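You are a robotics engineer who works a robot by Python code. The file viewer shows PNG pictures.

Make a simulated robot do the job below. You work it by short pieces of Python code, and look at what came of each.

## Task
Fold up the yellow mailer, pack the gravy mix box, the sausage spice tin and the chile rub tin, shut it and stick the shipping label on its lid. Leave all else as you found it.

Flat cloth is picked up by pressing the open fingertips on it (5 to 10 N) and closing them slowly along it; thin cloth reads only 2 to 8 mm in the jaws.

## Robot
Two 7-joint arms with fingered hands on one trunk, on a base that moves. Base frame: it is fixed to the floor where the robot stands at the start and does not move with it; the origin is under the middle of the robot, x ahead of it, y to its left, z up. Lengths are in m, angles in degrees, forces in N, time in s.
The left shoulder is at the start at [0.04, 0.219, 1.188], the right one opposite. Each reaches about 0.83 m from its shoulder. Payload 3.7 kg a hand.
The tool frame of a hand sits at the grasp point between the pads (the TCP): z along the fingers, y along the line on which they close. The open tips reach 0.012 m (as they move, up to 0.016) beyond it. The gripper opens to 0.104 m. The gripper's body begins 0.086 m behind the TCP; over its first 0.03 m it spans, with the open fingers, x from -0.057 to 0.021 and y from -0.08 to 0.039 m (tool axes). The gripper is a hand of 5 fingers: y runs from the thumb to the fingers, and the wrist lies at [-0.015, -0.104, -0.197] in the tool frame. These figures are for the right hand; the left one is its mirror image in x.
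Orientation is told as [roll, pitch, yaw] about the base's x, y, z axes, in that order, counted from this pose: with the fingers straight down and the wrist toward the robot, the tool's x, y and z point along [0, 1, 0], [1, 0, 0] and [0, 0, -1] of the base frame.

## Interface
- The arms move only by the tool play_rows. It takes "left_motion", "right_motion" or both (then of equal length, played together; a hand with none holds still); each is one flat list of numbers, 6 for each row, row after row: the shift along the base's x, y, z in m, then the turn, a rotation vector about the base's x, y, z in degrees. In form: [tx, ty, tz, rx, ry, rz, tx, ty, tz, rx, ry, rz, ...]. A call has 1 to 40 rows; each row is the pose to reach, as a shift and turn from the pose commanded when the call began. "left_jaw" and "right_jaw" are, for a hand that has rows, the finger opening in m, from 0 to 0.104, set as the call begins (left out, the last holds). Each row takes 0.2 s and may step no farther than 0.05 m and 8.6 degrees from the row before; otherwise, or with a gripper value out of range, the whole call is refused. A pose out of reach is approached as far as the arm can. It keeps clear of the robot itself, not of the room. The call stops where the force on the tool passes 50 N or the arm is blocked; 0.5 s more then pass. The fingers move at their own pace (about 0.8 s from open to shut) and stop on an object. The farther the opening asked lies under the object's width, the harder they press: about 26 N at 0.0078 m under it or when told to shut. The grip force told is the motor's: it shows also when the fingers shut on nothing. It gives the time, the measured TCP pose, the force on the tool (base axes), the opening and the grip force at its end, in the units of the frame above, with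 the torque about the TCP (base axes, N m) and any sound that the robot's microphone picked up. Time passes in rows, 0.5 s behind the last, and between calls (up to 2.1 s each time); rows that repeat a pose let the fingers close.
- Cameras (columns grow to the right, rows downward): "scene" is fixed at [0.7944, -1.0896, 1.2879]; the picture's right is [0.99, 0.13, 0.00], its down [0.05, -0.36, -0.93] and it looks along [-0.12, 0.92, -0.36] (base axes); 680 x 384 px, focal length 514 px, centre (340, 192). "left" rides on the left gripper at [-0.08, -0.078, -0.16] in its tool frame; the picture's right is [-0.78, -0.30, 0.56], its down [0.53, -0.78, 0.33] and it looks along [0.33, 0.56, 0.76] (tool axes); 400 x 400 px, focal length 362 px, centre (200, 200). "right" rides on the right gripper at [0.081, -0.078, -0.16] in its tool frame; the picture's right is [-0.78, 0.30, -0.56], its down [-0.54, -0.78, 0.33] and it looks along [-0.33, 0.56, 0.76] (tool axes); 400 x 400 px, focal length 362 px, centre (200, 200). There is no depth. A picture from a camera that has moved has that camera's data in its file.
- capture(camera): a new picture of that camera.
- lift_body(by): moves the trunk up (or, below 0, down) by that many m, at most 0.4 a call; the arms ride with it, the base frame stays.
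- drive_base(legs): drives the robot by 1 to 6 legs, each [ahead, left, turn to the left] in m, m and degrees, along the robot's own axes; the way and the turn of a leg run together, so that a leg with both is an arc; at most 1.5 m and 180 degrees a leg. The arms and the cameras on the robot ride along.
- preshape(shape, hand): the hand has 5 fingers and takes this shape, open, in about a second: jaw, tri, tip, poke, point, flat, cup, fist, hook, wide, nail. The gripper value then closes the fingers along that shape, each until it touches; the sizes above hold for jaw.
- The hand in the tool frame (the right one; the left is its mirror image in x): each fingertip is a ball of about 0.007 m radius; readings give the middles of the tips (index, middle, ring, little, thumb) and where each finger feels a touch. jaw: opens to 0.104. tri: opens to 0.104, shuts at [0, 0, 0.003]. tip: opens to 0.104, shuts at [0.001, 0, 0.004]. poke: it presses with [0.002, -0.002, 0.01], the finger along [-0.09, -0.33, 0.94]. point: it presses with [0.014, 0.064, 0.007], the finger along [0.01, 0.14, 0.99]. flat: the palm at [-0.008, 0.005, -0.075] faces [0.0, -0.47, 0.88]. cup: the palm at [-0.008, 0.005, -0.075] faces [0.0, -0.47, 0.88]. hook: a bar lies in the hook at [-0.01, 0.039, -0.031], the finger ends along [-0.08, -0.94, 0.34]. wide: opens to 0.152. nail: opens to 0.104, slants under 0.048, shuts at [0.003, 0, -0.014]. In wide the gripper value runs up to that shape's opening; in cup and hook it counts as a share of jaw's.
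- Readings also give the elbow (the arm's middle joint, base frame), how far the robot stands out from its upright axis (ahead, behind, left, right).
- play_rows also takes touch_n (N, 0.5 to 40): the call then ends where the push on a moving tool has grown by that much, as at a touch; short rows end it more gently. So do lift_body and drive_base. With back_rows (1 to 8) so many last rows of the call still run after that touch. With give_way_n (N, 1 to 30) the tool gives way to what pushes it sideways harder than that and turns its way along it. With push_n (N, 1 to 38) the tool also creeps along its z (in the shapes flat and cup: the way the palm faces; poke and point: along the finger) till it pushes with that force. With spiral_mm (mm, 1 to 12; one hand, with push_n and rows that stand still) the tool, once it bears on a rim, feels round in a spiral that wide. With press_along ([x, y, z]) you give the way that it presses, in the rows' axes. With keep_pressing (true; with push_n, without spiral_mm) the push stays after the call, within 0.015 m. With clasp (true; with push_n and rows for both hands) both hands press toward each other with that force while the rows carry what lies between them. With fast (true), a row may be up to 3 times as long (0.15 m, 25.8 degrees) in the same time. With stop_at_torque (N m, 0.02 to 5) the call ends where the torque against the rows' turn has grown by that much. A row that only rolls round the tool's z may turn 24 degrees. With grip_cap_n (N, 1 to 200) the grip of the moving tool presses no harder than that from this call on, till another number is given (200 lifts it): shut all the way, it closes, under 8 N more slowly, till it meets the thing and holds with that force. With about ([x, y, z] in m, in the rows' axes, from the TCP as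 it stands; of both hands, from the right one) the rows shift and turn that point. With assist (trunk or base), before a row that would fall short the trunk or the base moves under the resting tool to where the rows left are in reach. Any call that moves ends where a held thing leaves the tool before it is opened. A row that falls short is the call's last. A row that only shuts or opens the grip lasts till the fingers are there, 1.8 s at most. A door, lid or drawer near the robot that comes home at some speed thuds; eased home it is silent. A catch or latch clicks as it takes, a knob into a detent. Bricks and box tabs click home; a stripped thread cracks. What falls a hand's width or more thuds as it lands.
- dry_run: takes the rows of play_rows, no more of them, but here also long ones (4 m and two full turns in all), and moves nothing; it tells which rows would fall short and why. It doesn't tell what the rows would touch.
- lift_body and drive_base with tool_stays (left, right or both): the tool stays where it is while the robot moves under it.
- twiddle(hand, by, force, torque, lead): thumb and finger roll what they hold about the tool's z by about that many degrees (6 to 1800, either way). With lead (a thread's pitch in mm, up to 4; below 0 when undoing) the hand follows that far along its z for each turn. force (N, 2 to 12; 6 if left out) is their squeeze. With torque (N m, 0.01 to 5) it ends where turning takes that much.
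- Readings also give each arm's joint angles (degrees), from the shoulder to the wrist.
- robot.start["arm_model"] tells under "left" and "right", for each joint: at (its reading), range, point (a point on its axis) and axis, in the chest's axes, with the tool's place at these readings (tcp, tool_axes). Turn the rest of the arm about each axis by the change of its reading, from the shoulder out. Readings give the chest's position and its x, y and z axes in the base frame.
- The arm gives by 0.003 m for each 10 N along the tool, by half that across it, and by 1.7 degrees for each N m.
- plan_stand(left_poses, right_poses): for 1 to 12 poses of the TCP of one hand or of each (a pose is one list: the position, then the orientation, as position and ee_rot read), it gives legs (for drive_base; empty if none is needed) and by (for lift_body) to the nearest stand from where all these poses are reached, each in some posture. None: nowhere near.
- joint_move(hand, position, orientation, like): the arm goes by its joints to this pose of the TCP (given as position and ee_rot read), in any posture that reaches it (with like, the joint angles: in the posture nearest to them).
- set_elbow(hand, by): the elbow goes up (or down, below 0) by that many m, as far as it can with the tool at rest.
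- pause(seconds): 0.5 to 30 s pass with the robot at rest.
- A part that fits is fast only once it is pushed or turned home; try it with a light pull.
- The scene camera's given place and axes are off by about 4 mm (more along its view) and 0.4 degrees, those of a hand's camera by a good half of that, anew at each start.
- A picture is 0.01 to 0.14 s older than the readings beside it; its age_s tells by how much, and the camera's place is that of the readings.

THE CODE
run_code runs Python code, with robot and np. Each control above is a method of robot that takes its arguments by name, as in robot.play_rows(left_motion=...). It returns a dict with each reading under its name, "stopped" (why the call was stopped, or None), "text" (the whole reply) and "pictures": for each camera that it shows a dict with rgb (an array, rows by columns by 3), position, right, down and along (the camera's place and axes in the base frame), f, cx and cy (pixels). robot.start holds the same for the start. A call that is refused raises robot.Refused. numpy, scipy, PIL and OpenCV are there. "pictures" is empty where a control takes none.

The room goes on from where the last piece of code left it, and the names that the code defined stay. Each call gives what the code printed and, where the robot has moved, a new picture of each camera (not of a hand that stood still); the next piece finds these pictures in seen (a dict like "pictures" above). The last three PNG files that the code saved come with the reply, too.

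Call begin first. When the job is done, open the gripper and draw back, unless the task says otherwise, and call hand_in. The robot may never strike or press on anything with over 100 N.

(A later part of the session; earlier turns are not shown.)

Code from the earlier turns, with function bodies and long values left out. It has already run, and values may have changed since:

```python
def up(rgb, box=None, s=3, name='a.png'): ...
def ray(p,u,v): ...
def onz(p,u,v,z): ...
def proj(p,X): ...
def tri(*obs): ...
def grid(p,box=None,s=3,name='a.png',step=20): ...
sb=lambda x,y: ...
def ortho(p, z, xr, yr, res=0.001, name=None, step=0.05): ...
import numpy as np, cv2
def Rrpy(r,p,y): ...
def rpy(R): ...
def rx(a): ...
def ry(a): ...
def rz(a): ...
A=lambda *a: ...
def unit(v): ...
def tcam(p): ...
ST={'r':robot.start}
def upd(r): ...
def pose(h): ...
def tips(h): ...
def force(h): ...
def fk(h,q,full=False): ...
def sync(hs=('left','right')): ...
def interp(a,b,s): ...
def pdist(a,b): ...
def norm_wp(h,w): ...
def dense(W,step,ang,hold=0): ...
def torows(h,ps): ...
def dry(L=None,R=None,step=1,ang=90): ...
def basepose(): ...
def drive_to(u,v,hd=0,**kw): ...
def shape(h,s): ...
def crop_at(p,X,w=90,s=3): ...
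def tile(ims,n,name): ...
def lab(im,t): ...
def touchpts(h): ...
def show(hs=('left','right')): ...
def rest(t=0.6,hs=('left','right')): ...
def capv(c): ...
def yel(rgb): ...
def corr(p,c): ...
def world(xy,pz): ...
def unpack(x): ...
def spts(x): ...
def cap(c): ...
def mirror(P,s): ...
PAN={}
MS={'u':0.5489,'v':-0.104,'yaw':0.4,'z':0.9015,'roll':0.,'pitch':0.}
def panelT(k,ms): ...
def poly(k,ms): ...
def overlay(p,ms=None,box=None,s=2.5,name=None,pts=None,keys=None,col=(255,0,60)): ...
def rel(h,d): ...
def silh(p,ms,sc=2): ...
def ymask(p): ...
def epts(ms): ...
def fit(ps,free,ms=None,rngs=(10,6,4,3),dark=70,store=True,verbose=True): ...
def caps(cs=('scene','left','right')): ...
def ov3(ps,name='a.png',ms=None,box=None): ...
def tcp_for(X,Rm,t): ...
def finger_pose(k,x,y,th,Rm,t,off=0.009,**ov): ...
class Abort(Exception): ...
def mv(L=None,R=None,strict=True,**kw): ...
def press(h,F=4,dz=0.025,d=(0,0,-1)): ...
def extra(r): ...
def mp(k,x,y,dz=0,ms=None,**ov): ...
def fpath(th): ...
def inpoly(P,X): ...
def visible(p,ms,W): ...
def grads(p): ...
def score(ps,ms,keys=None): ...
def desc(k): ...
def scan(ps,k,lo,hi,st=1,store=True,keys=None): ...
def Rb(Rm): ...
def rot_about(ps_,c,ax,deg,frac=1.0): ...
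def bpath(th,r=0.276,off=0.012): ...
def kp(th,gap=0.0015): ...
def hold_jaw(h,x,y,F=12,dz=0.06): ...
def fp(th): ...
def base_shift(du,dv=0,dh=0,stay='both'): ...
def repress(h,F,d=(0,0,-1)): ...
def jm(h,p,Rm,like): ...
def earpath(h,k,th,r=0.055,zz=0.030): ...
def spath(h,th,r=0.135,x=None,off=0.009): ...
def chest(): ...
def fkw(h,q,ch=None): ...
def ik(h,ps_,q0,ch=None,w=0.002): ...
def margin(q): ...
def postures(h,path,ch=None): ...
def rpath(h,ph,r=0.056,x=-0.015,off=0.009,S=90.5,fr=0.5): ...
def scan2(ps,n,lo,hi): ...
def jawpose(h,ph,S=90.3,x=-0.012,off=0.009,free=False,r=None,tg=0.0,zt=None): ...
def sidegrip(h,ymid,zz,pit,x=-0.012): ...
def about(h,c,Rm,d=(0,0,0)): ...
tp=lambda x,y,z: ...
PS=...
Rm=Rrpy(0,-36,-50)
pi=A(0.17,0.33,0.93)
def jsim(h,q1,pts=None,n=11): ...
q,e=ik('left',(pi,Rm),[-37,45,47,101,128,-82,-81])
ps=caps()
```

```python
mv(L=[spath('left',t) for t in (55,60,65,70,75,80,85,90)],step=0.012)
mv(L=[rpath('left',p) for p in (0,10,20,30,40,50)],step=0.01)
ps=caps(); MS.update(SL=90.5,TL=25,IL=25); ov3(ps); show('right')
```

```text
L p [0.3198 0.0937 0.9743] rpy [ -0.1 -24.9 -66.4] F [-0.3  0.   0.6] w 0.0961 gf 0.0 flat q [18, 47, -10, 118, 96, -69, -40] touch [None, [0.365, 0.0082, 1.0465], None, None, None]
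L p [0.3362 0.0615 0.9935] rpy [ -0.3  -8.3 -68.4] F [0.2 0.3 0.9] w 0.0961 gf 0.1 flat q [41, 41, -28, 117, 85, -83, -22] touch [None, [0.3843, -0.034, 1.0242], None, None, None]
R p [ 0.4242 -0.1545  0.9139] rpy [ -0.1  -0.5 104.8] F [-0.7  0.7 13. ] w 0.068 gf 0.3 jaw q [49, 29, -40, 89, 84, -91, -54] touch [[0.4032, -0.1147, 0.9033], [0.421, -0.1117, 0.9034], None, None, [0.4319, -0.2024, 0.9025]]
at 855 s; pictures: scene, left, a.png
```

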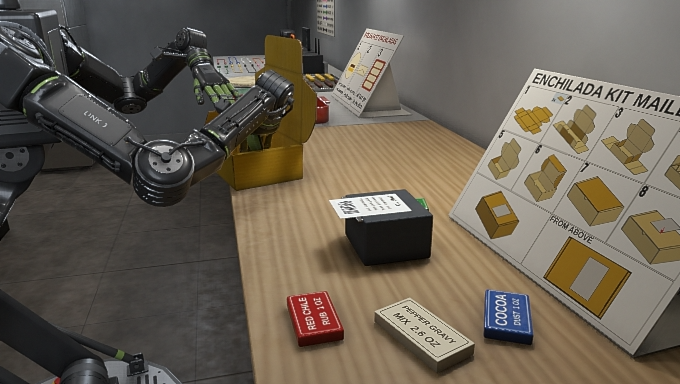

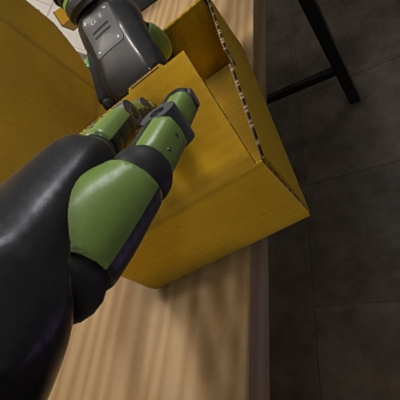

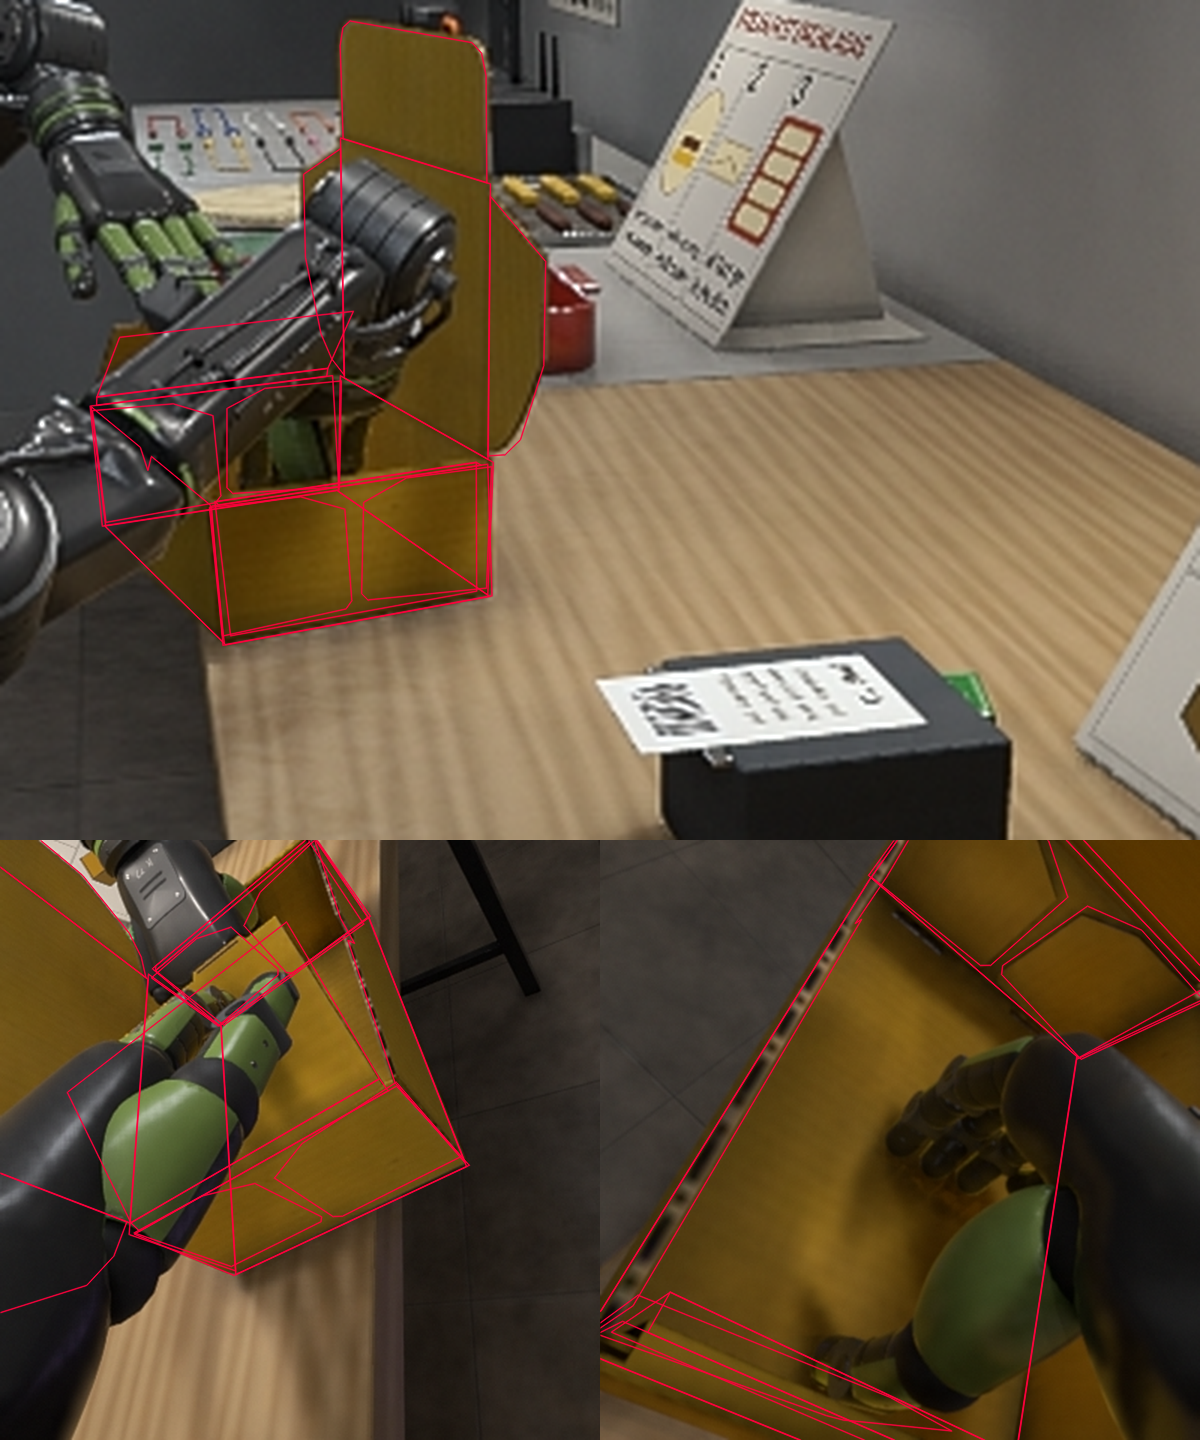

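```python
mv(L=[rpath('left',p) for p in (58,66,74,82,90,97)],step=0.01)
p1=caps(); MS.update(SL=90.5,TL=46,IL=46); ov3(p1,name='b.png'); show('right')
# release: retrace, then let the outer wall spring out too
W=[rpath('left',p) for p in (85,72,60,50)]+[rpath('left',48,S=s_) for s_ in (80,70,60,55)]
mv(L=W,step=0.012)
mv(L=[rel('left',(-0.015,0.03,0.04))],step=0.02)
ps=caps(); MS.update(SL=68,TL=27,IL=27); fit(ps,['SL','TL','IL'],dark=0,rngs=(10,6,4,3)); ov3(ps)
```

```text
L p [0.3403 0.0449 0.9836] rpy [  0.    8.7 -68.6] F [-1.4  0.2  2.7] w 0.0961 gf 0.0 flat q [54, 34, -42, 113, 76, -96, -13] touch [None, [0.3892, -0.0517, 0.9802], None, None, None]
R p [ 0.4243 -0.1547  0.9139] rpy [ -0.1  -0.5 104.8] F [-0.4  0.6 13.2] w 0.068 gf 0.6 jaw q [49, 29, -40, 89, 84, -91, -54] touch [[0.4029, -0.1136, 0.9036], [0.4207, -0.1113, 0.9034], None, None, [0.4314, -0.2041, 0.9032]]
L p [0.3137 0.1409 0.9917] rpy [ -0.2  -8.9 -68.3] F [-0.2 -0.   0.6] w 0.0961 gf 0.1 flat q [32, 53, -18, 116, 96, -82, -34] touch None
L p [0.2985 0.1703 1.0324] rpy [ -0.2  -8.9 -68.3] F [ 1.   0.1 -0.4] w 0.0961 gf 0.0 flat q [34, 58, -12, 116, 104, -86, -34] touch None
fit {'SL': 61.3, 'TL': 19.3, 'IL': 26.4} n [181, 137, 3] med 0.46
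at 860 s; pictures: scene, left, b.png, a.png
```

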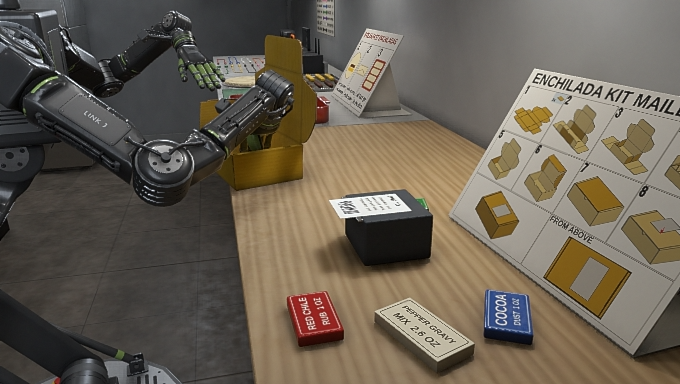

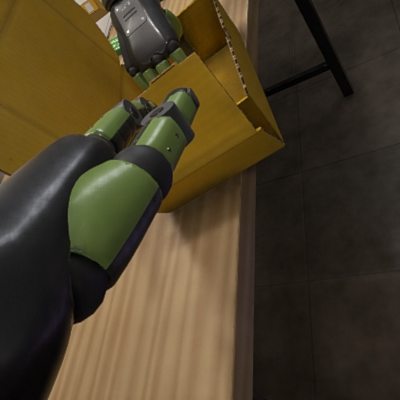

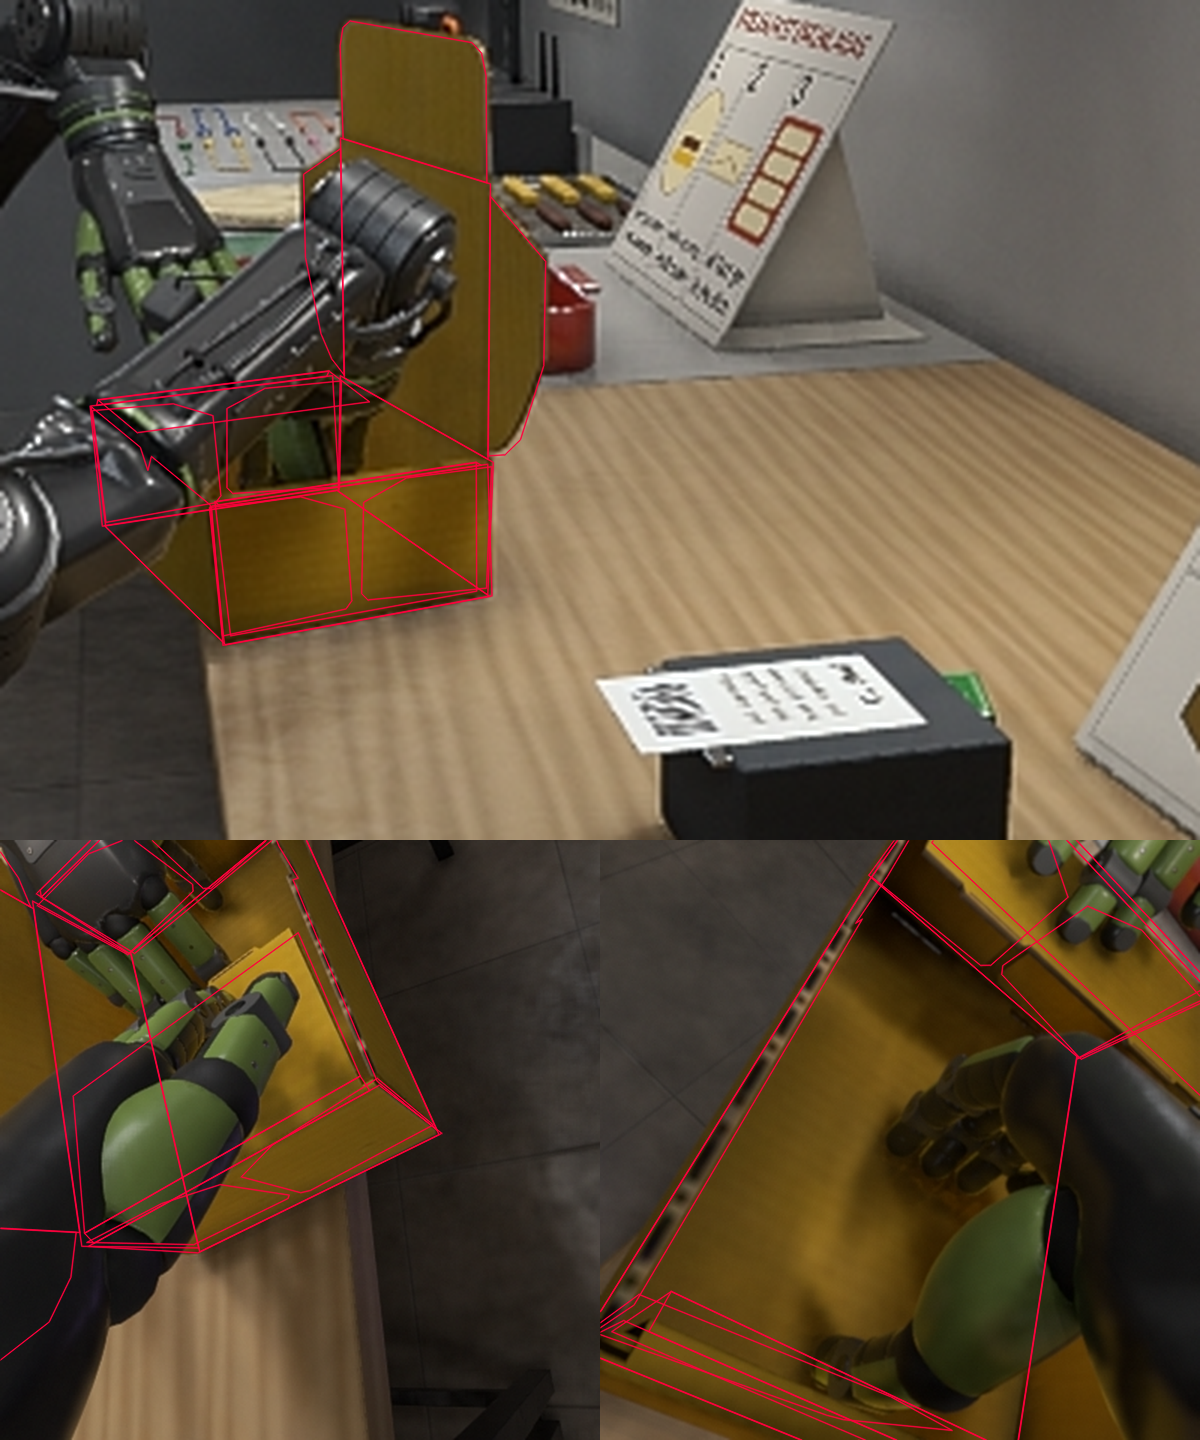

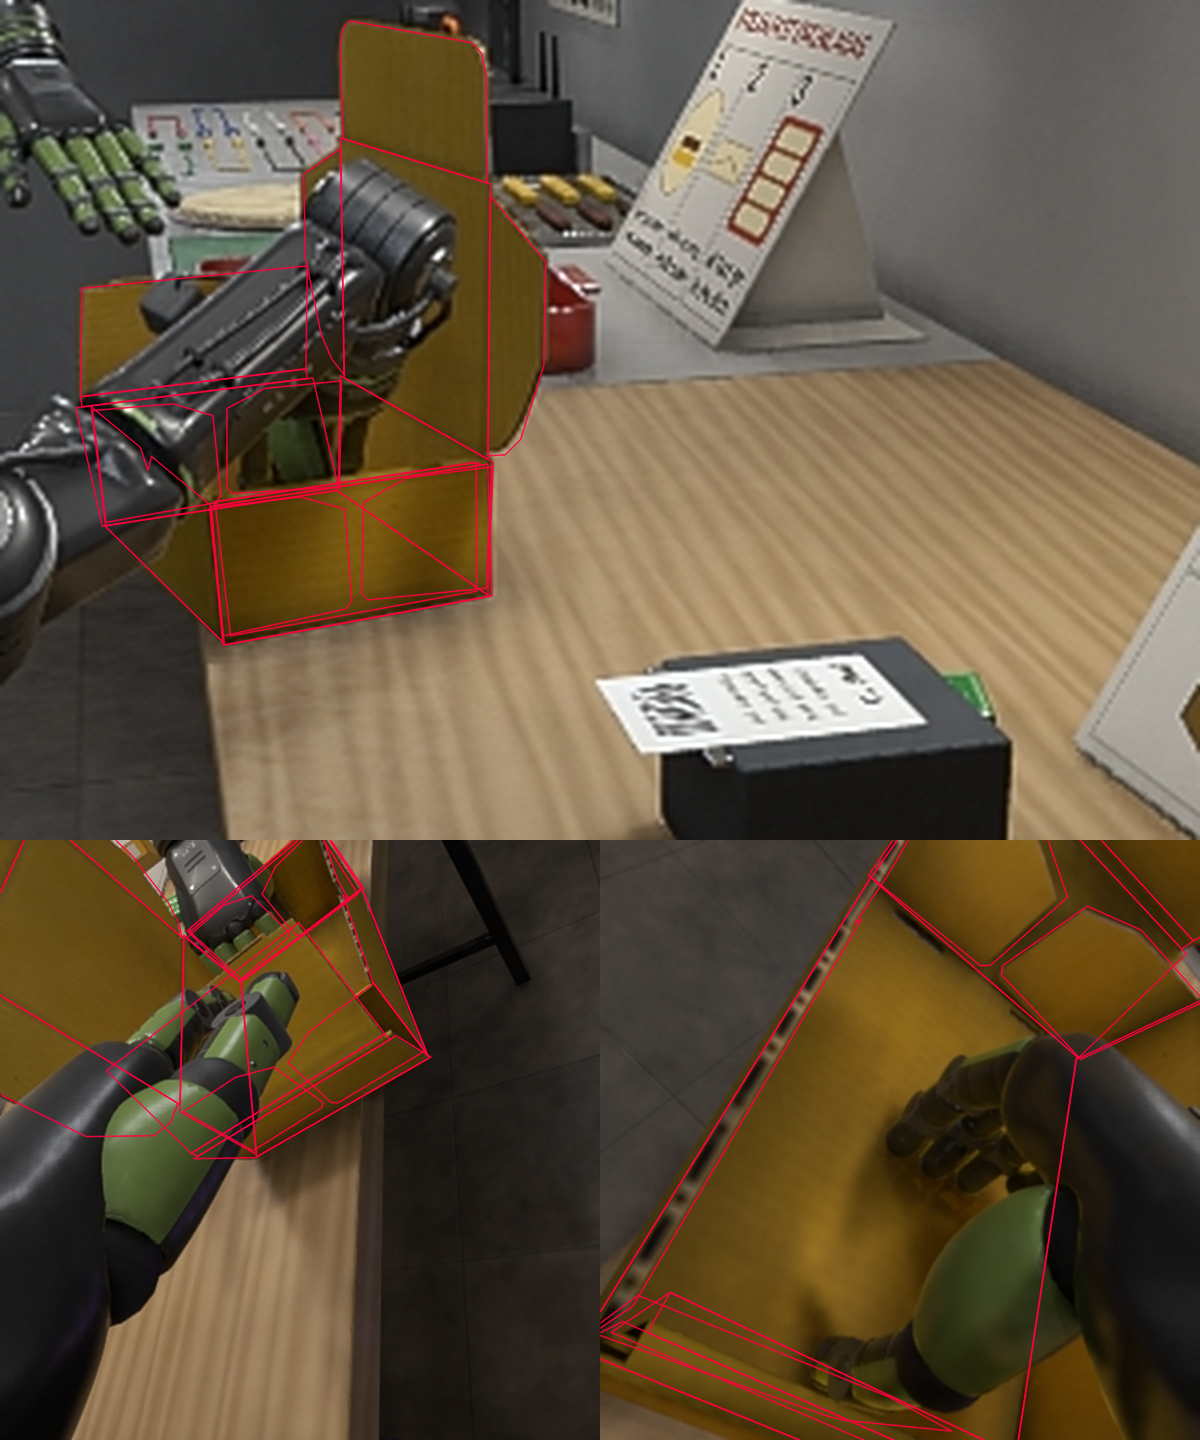

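```python
mv(L=[rel('left',(-0.02,0.07,0.03))],step=0.02,quiet=True)
shape('left','jaw')
P,w=jawpose('left',38,S=52,free=True); print(P[0],rpy(P[1]),w)
path=[jawpose('left',ph,S=S,free=True)[0] for S,ph in ((58,43),(66,48),(74,52),(82,56),(90.3,60),(90.3,70),(90.3,80),(90.3,88))]
r=dry(L=[(P[0]+A(-0.008,0.03,0.02),P[1]),P]+path+[jawpose('left',p)[0] for p in (100,120,150,167)]+[sidegrip('left',0.113,0.024,10)])
mv(L=[(P[0]+A(-0.008,0.03,0.02),P[1]),P],lj=w,step=0.015,ang=4,grip_cap_n=200)
ps=caps(); ov3(ps)
```

```text
left jaw []
[0.3491 0.1022 1.0022] [ -0.     -33.6901 -74.5651] 0.06792767933567176
every row is in reach
left fingertips at the last pose, as now bent (base frame): [[0.38, 0.089, 0.915], [0.395, 0.097, 0.914], [0.41, 0.105, 0.918], [0.425, 0.114, 0.939], [0.31, 0.174, 0.934]]
L p [0.3504 0.1021 1.0032] rpy [ -0.4 -33.8 -74. ] F [ 1.4  0.2 -0.1] w 0.0664 gf 0.0 jaw q [26, 42, -11, 105, 109, -76, -53] touch None
at 866 s; pictures: scene, left, a.png
```

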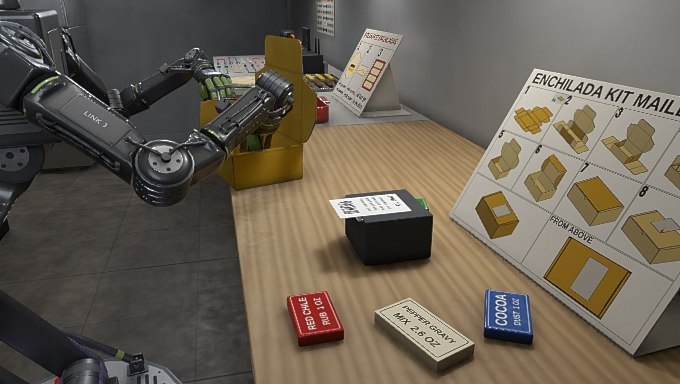

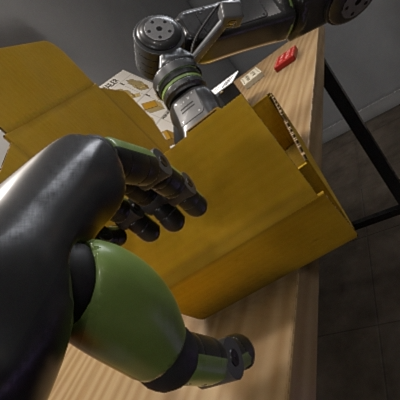

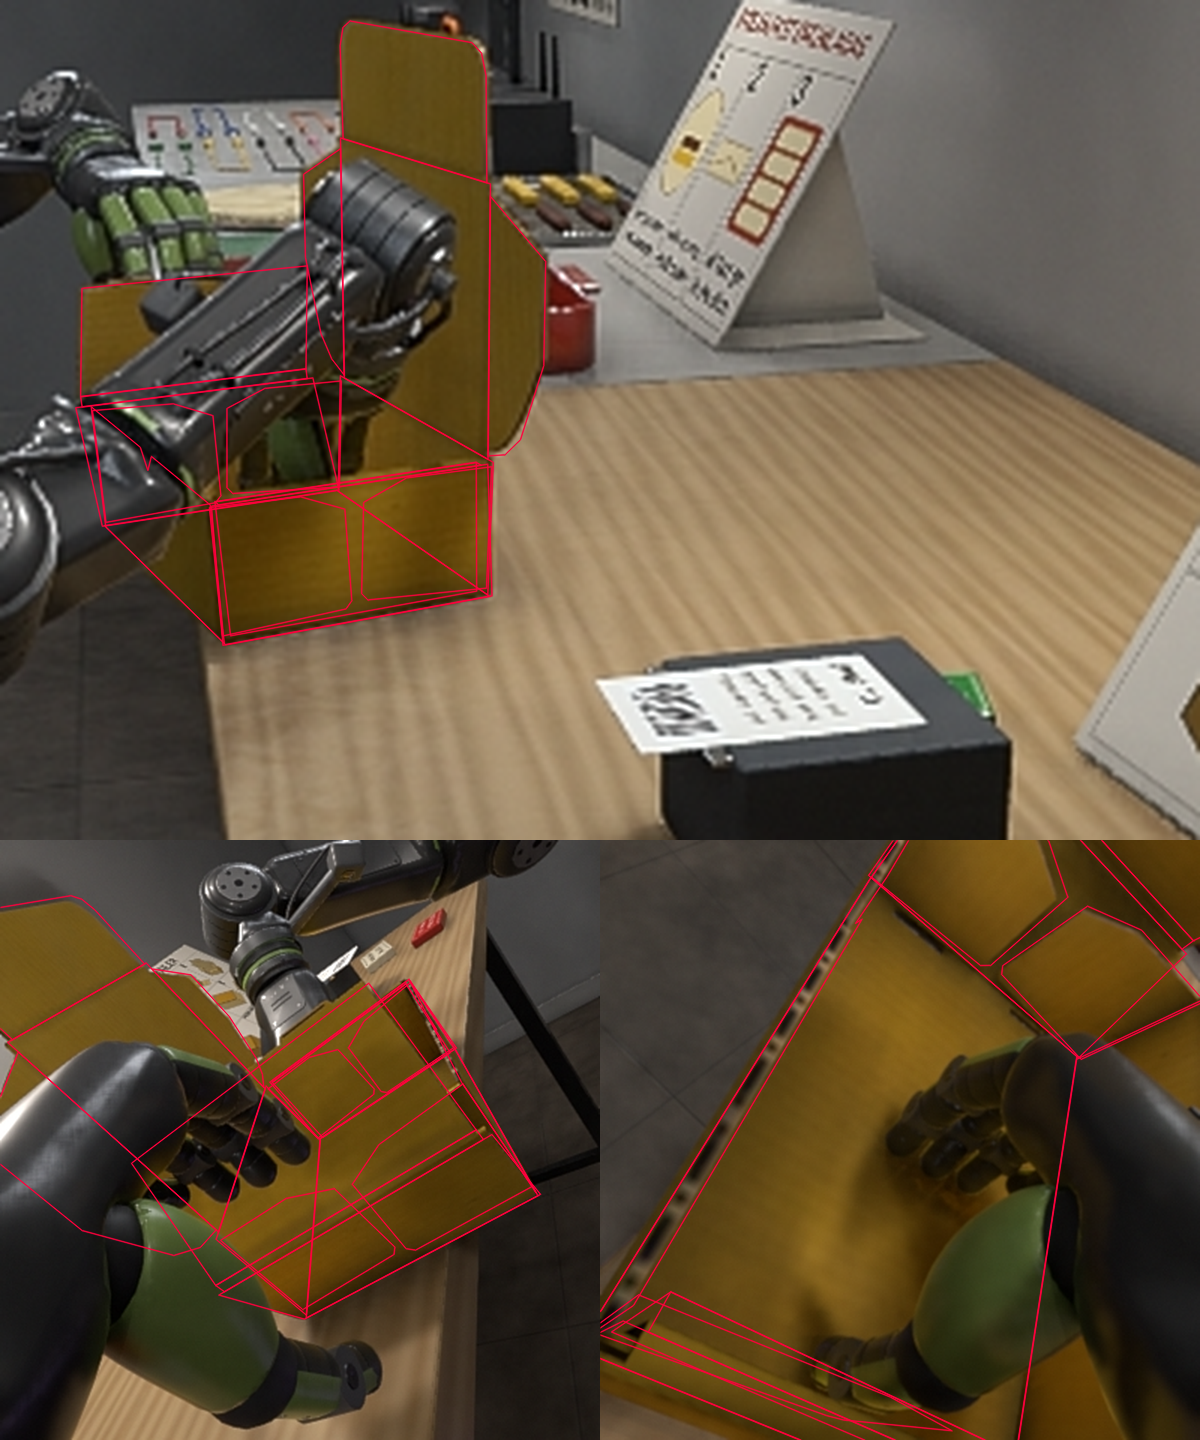

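```python
mv(L=path,step=0.008,ang=3)
for ph in (100,110):
    P,w=jawpose('left',ph,tg=0.001); print(ph,round(w,4))
    mv(L=[P],lj=w,step=0.004,ang=2,hold=1)
ps=caps(); MS.update(SL=90.3,TL=54,IL=54); ov3(ps); show('right')
```

```text
L p [ 0.3819 -0.0095  0.9744] rpy [ -0.4 -33.9 -74. ] F [0.6 0.2 0.3] w 0.0673 gf 0.0 jaw q [31, 30, -24, 105, 94, -67, -46] touch [None, [0.4048, -0.047, 0.9871], None, None, None]
100 0.0632
L p [ 0.3795 -0.0114  0.9681] rpy [  0.  -28.2 -74.3] F [-0.4  0.5  0.9] w 0.0638 gf 0.1 jaw q [34, 30, -28, 106, 89, -69, -42] touch [None, [0.4016, -0.0454, 0.976], None, None, None]
110 0.0582
L p [ 0.3796 -0.0116  0.9632] rpy [ -0.2 -22.5 -74.1] F [ 0.9 -0.   1.2] w 0.0585 gf 0.0 jaw q [37, 30, -31, 106, 86, -72, -38] touch [None, [0.4025, -0.0441, 0.9658], None, None, None]
R p [ 0.4242 -0.1548  0.9139] rpy [ -0.1  -0.5 104.8] F [-0.7  1.  14.7] w 0.0681 gf 0.8 jaw q [49, 29, -40, 89, 84, -91, -54] touch [[0.4032, -0.114, 0.9034], [0.4218, -0.1123, 0.903], None, None, [0.4322, -0.2027, 0.9024]]
at 873 s; pictures: scene, left, a.png
```

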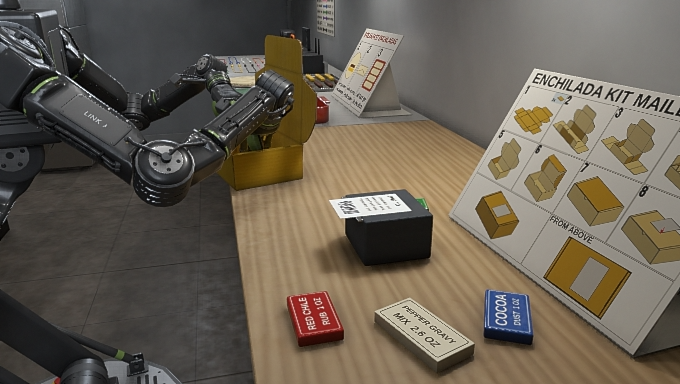

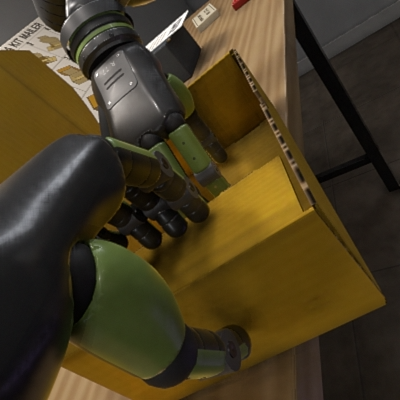

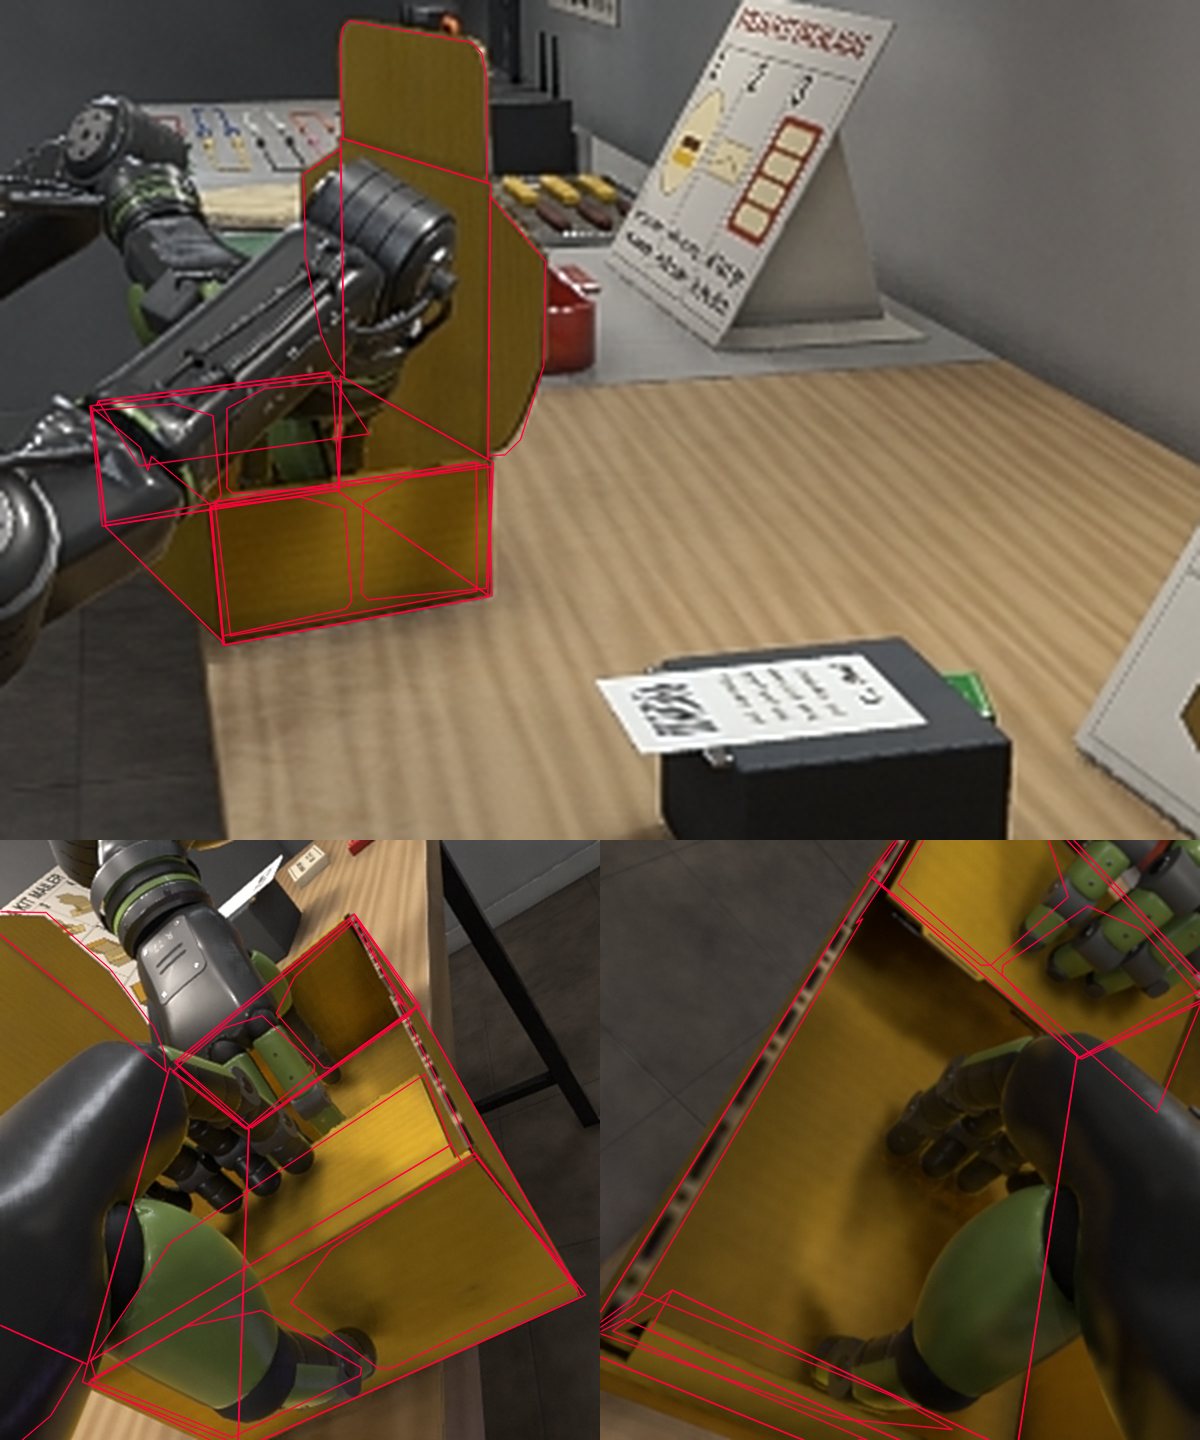

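```python
for ph in (120,130,140,150,158,167):
    P,w=jawpose('left',ph,tg=0.001); print(ph,round(w,4))
    mv(L=[P],lj=w,step=0.004,ang=2,hold=1)
ps=caps(); MS.update(SL=90.3,TL=82,IL=82); ov3(ps); show('right')
```

```text
120 0.0526
L p [ 0.3797 -0.0104  0.9577] rpy [  0.  -17.  -74.3] F [-0.1 -0.7  1.6] w 0.0536 gf 0.0 jaw q [40, 30, -34, 106, 82, -75, -34] touch [[0.382, -0.0411, 0.9581], [0.4008, -0.0396, 0.9569], None, None, None]
130 0.0466
L p [ 0.3794 -0.0076  0.9531] rpy [  0.  -11.2 -74.2] F [-0.1 -0.4  1.7] w 0.042 gf 1.6 jaw q [44, 29, -37, 105, 79, -78, -31] touch [[0.3807, -0.0347, 0.95], [0.4001, -0.0315, 0.9489], None, None, [0.3749, 0.0113, 0.9455]]
140 0.04
L p [ 0.3804 -0.0063  0.9506] rpy [ -0.3  -6.5 -74.3] F [ 0.7 -0.6  1.6] w 0.0379 gf 1.7 jaw q [46, 29, -40, 104, 77, -81, -28] touch [[0.3804, -0.0286, 0.9458], [0.3973, -0.0249, 0.9462], None, None, [0.3758, 0.0105, 0.9458]]
150 0.0328
L p [ 0.3794 -0.0045  0.9466] rpy [ -0.2  -2.4 -74.4] F [1.2 0.5 0.9] w 0.0318 gf 3.7 jaw q [48, 28, -42, 104, 75, -84, -26] touch [[0.3785, -0.0234, 0.9423], [0.3951, -0.0193, 0.9397], None, None, [0.3753, 0.0098, 0.943]]
158 0.0269
L p [0.3789 0.0003 0.9443] rpy [ -0.2   0.3 -74.4] F [-0.1  0.5  1.7] w 0.0243 gf 2.6 jaw q [50, 28, -43, 104, 75, -86, -26] touch [[0.3766, -0.0134, 0.9391], [0.3931, -0.0088, 0.9389], None, None, [0.3757, 0.0114, 0.9423]]
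167 0.0202
L p [0.3782 0.0008 0.9429] rpy [ -0.1   2.1 -74.3] F [ 0.4 -1.9  3.7] w 0.0218 gf 8.4 jaw q [51, 27, -44, 103, 74, -87, -25] touch [[0.3764, -0.013, 0.937], [0.3921, -0.0085, 0.9372], [0.4073, -0.0038, 0.9405], None, [0.3757, 0.0098, 0.9417]]
R p [ 0.4242 -0.155   0.9139] rpy [ -0.2  -0.5 104.8] F [-0.4  1.2 13.7] w 0.068 gf 1.1 jaw q [49, 29, -40, 89, 84, -91, -54] touch [[0.4031, -0.1141, 0.9036], [0.4208, -0.1127, 0.9035], None, None, [0.433, -0.2027, 0.903]]
at 880 s; pictures: scene, left, a.png
```

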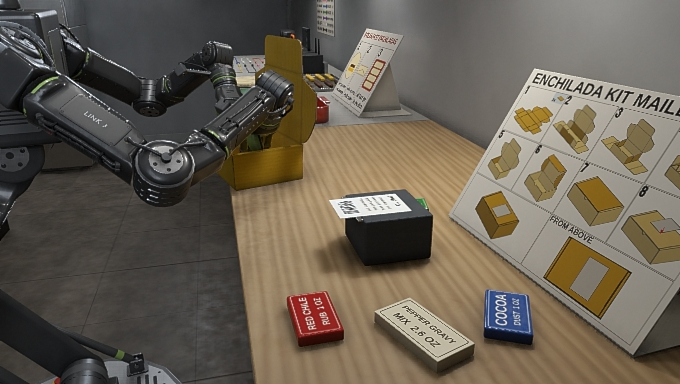

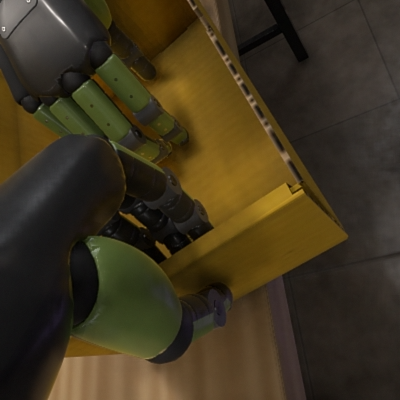

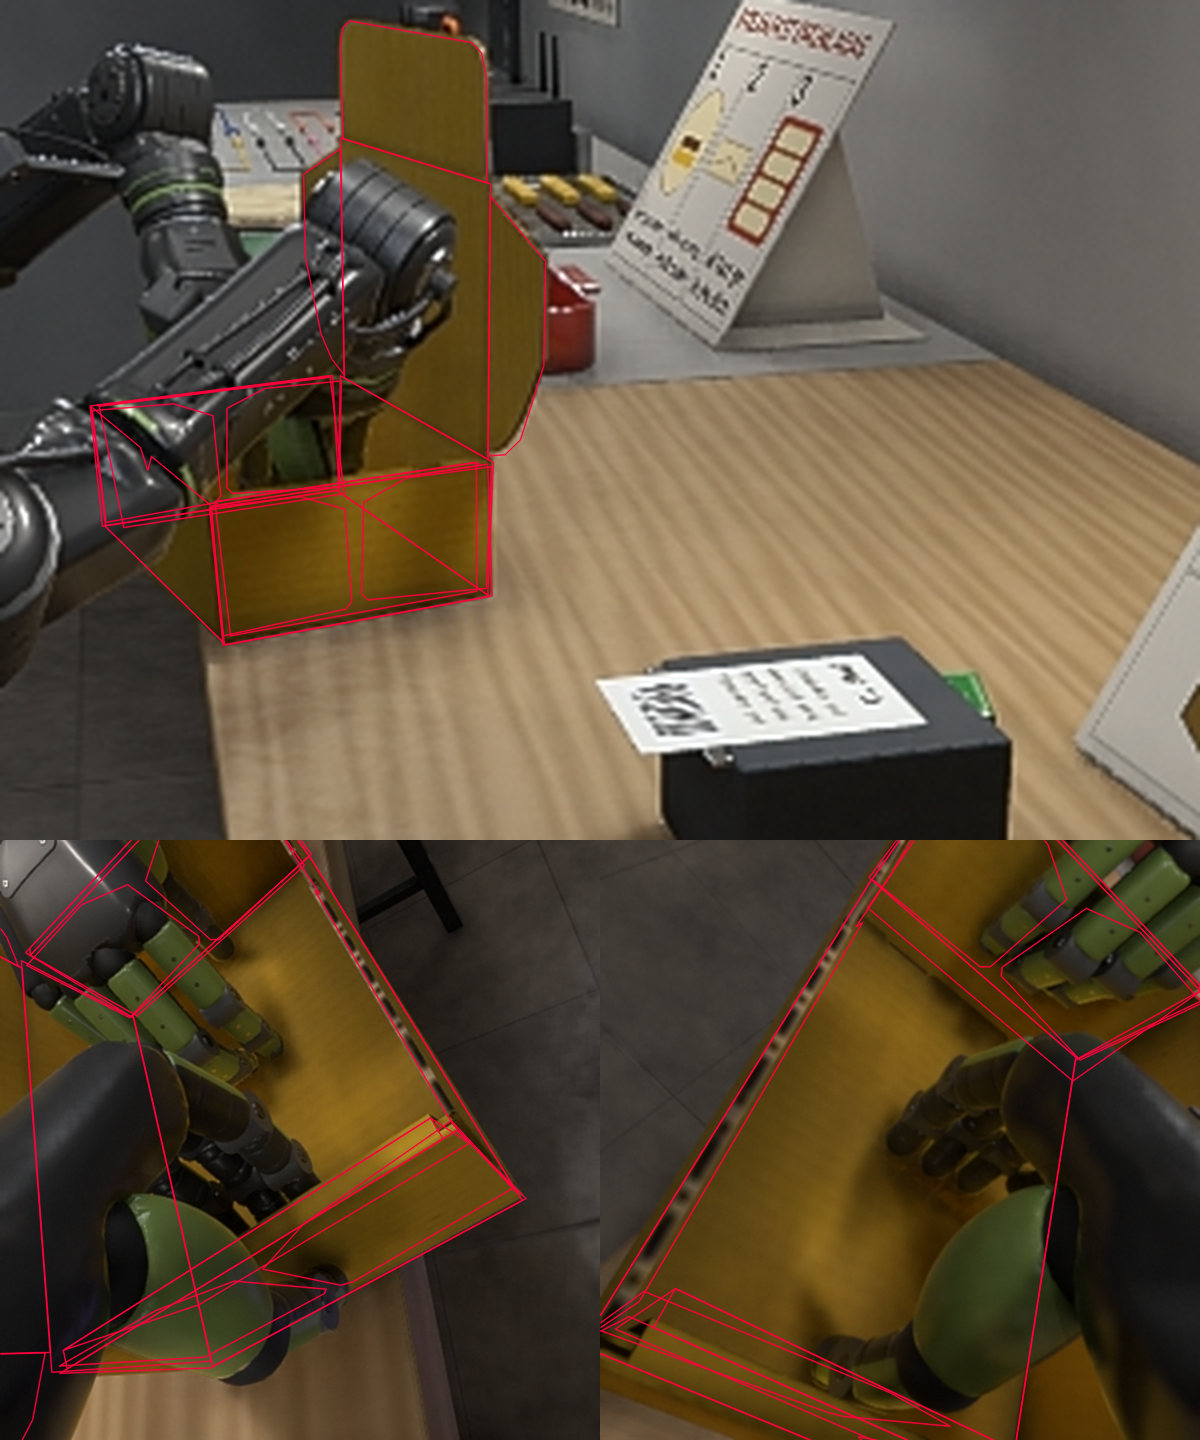

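```python
mv(L=[sidegrip('left',0.1085,0.024,10)],lj=0.026,step=0.003,ang=2,hold=1)
mv(L=[sidegrip('left',0.113,0.024,10)],lj=0.0,step=0.001,hold=3,grip_cap_n=200)
mv(L=[sidegrip('left',0.115,0.026,10)],step=0.001,hold=3)
ps=caps(); MS.update(SL=90,TL=90,IL=90); ov3(ps); show('right')
```

```text
L p [ 0.3773 -0.002   0.9305] rpy [ -0.2   9.7 -74.6] F [-0.2 -2.4  4.1] w 0.0271 gf 10.0 jaw q [54, 24, -49, 101, 70, -91, -22] touch [[0.376, -0.0175, 0.9213], [0.3923, -0.0134, 0.9215], [0.4077, -0.0072, 0.925], None, [0.3735, 0.0104, 0.9319]]
  NOTE ['heard: click, click']
L p [0.3757 0.0058 0.9299] rpy [ -0.3  10.1 -74.4] F [-1.5  4.4  3.4] w 0.0127 gf 26.2 jaw q [53, 25, -49, 101, 70, -91, -23] touch [[0.3718, -0.0017, 0.9259], [0.3876, 0.0022, 0.9259], [0.4031, 0.0075, 0.9283], None, [0.3749, 0.0087, 0.9303]]
L p [0.3764 0.0058 0.9302] rpy [ -0.4   9.9 -74.5] F [-0.7  2.  -1.9] w 0.012 gf 26.1 jaw q [53, 25, -48, 101, 71, -91, -23] touch [[0.3719, -0.0022, 0.9266], [0.3884, 0.0033, 0.9253], [0.4053, 0.0062, 0.9284], None, [0.3761, 0.009, 0.9312]]
R p [ 0.4246 -0.1547  0.9138] rpy [ -0.1  -0.5 104.8] F [-0.3 -0.4 14. ] w 0.0678 gf 0.3 jaw q [49, 29, -40, 89, 84, -91, -54] touch [[0.404, -0.114, 0.9038], [0.4214, -0.1129, 0.9037], None, None, [0.4333, -0.2034, 0.9032]]
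at 885 s; pictures: scene, left, a.png
```

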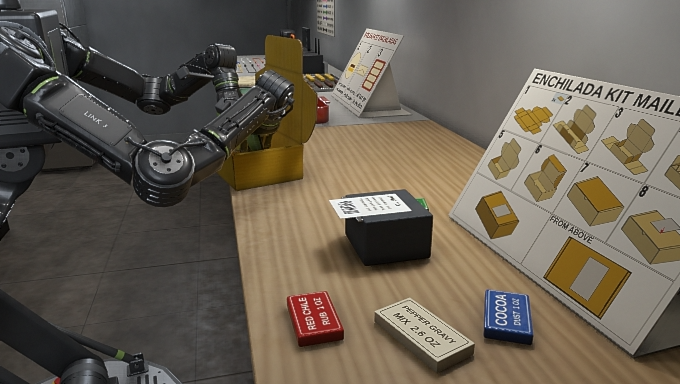

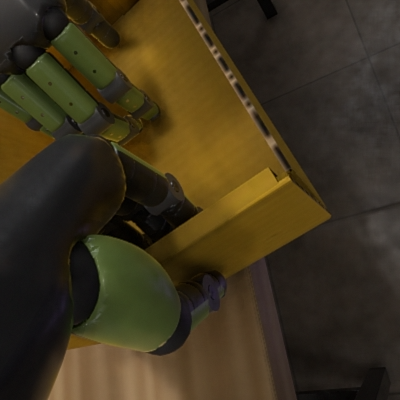

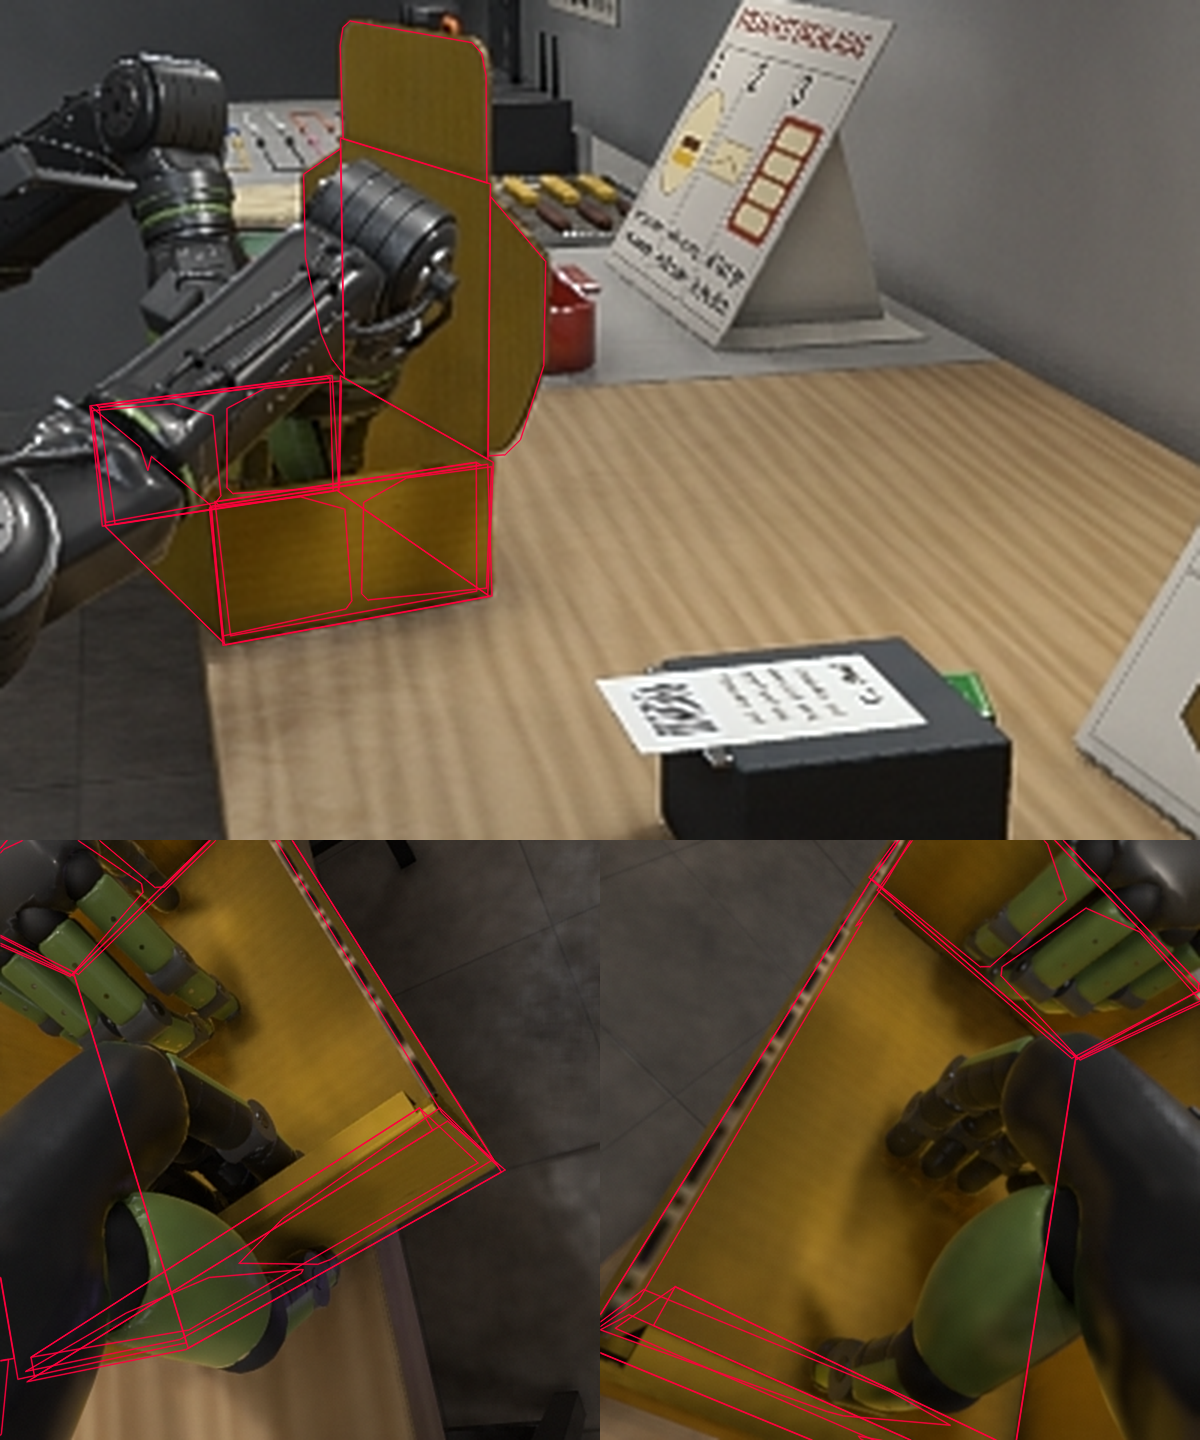

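```python
mv(L=[sidegrip('left',0.115,0.028,8)],lj=0.05,step=0.003,hold=4)
sync('right')
Rm=Rb(Rrpy(0,0,90)); X=mp('base',-0.012,-0.052)
mv(R=[rel('right',(0,0,0.02)),(A(X[0],X[1],1.015),Rm)],step=0.015)
ps=caps(); fit(ps,['u','v','yaw'],dark=0,rngs=(4,3)); ov3(ps)
print(PAN['dL'],PAN['tuck'],PAN['lid'])
```

```text
NOTE ['heard: click, click']
L p [0.376  0.0057 0.9326] rpy [ -0.3   8.  -74.5] F [ 0.1  0.1 -0.4] w 0.049 gf 0.0 jaw q [52, 26, -47, 102, 72, -90, -23] touch None
R p [ 0.4187 -0.1546  1.0059] rpy [  0.5  -0.2 105.5] F [-0.1 -0.1  0.1] w 0.0683 gf 0.1 jaw q [58, 28, -37, 92, 89, -100, -45] touch None
fit {'u': 0.4179, 'v': -0.1028, 'yaw': 15.7} n [176, 81, 45] med 0.34
('lid', (0, 0.11), (1, 0), [(0.157, 0.11), (0.163, 0.132), (0.176, 0.151), (0.222, 0.1775), (0.276, 0.1775), (0.3, 0.11)]) ('lid', (0.3065, 0), (0, -1), [(0.3065, -0.1055), (0.3065, 0.1055), (0.362, 0.1055), (0.373, 0.1), (0.3775, 0.088), (0.3775, -0.088), (0.373, -0.1), (0.362, -0.1055)]) ('B', (0.155, 0), (0, -1), [(0.155, -0.11), (0.155, 0.11), (0.3065, 0.11), (0.3065, -0.11)])
at 889 s; pictures: scene, right, left, a.png
```

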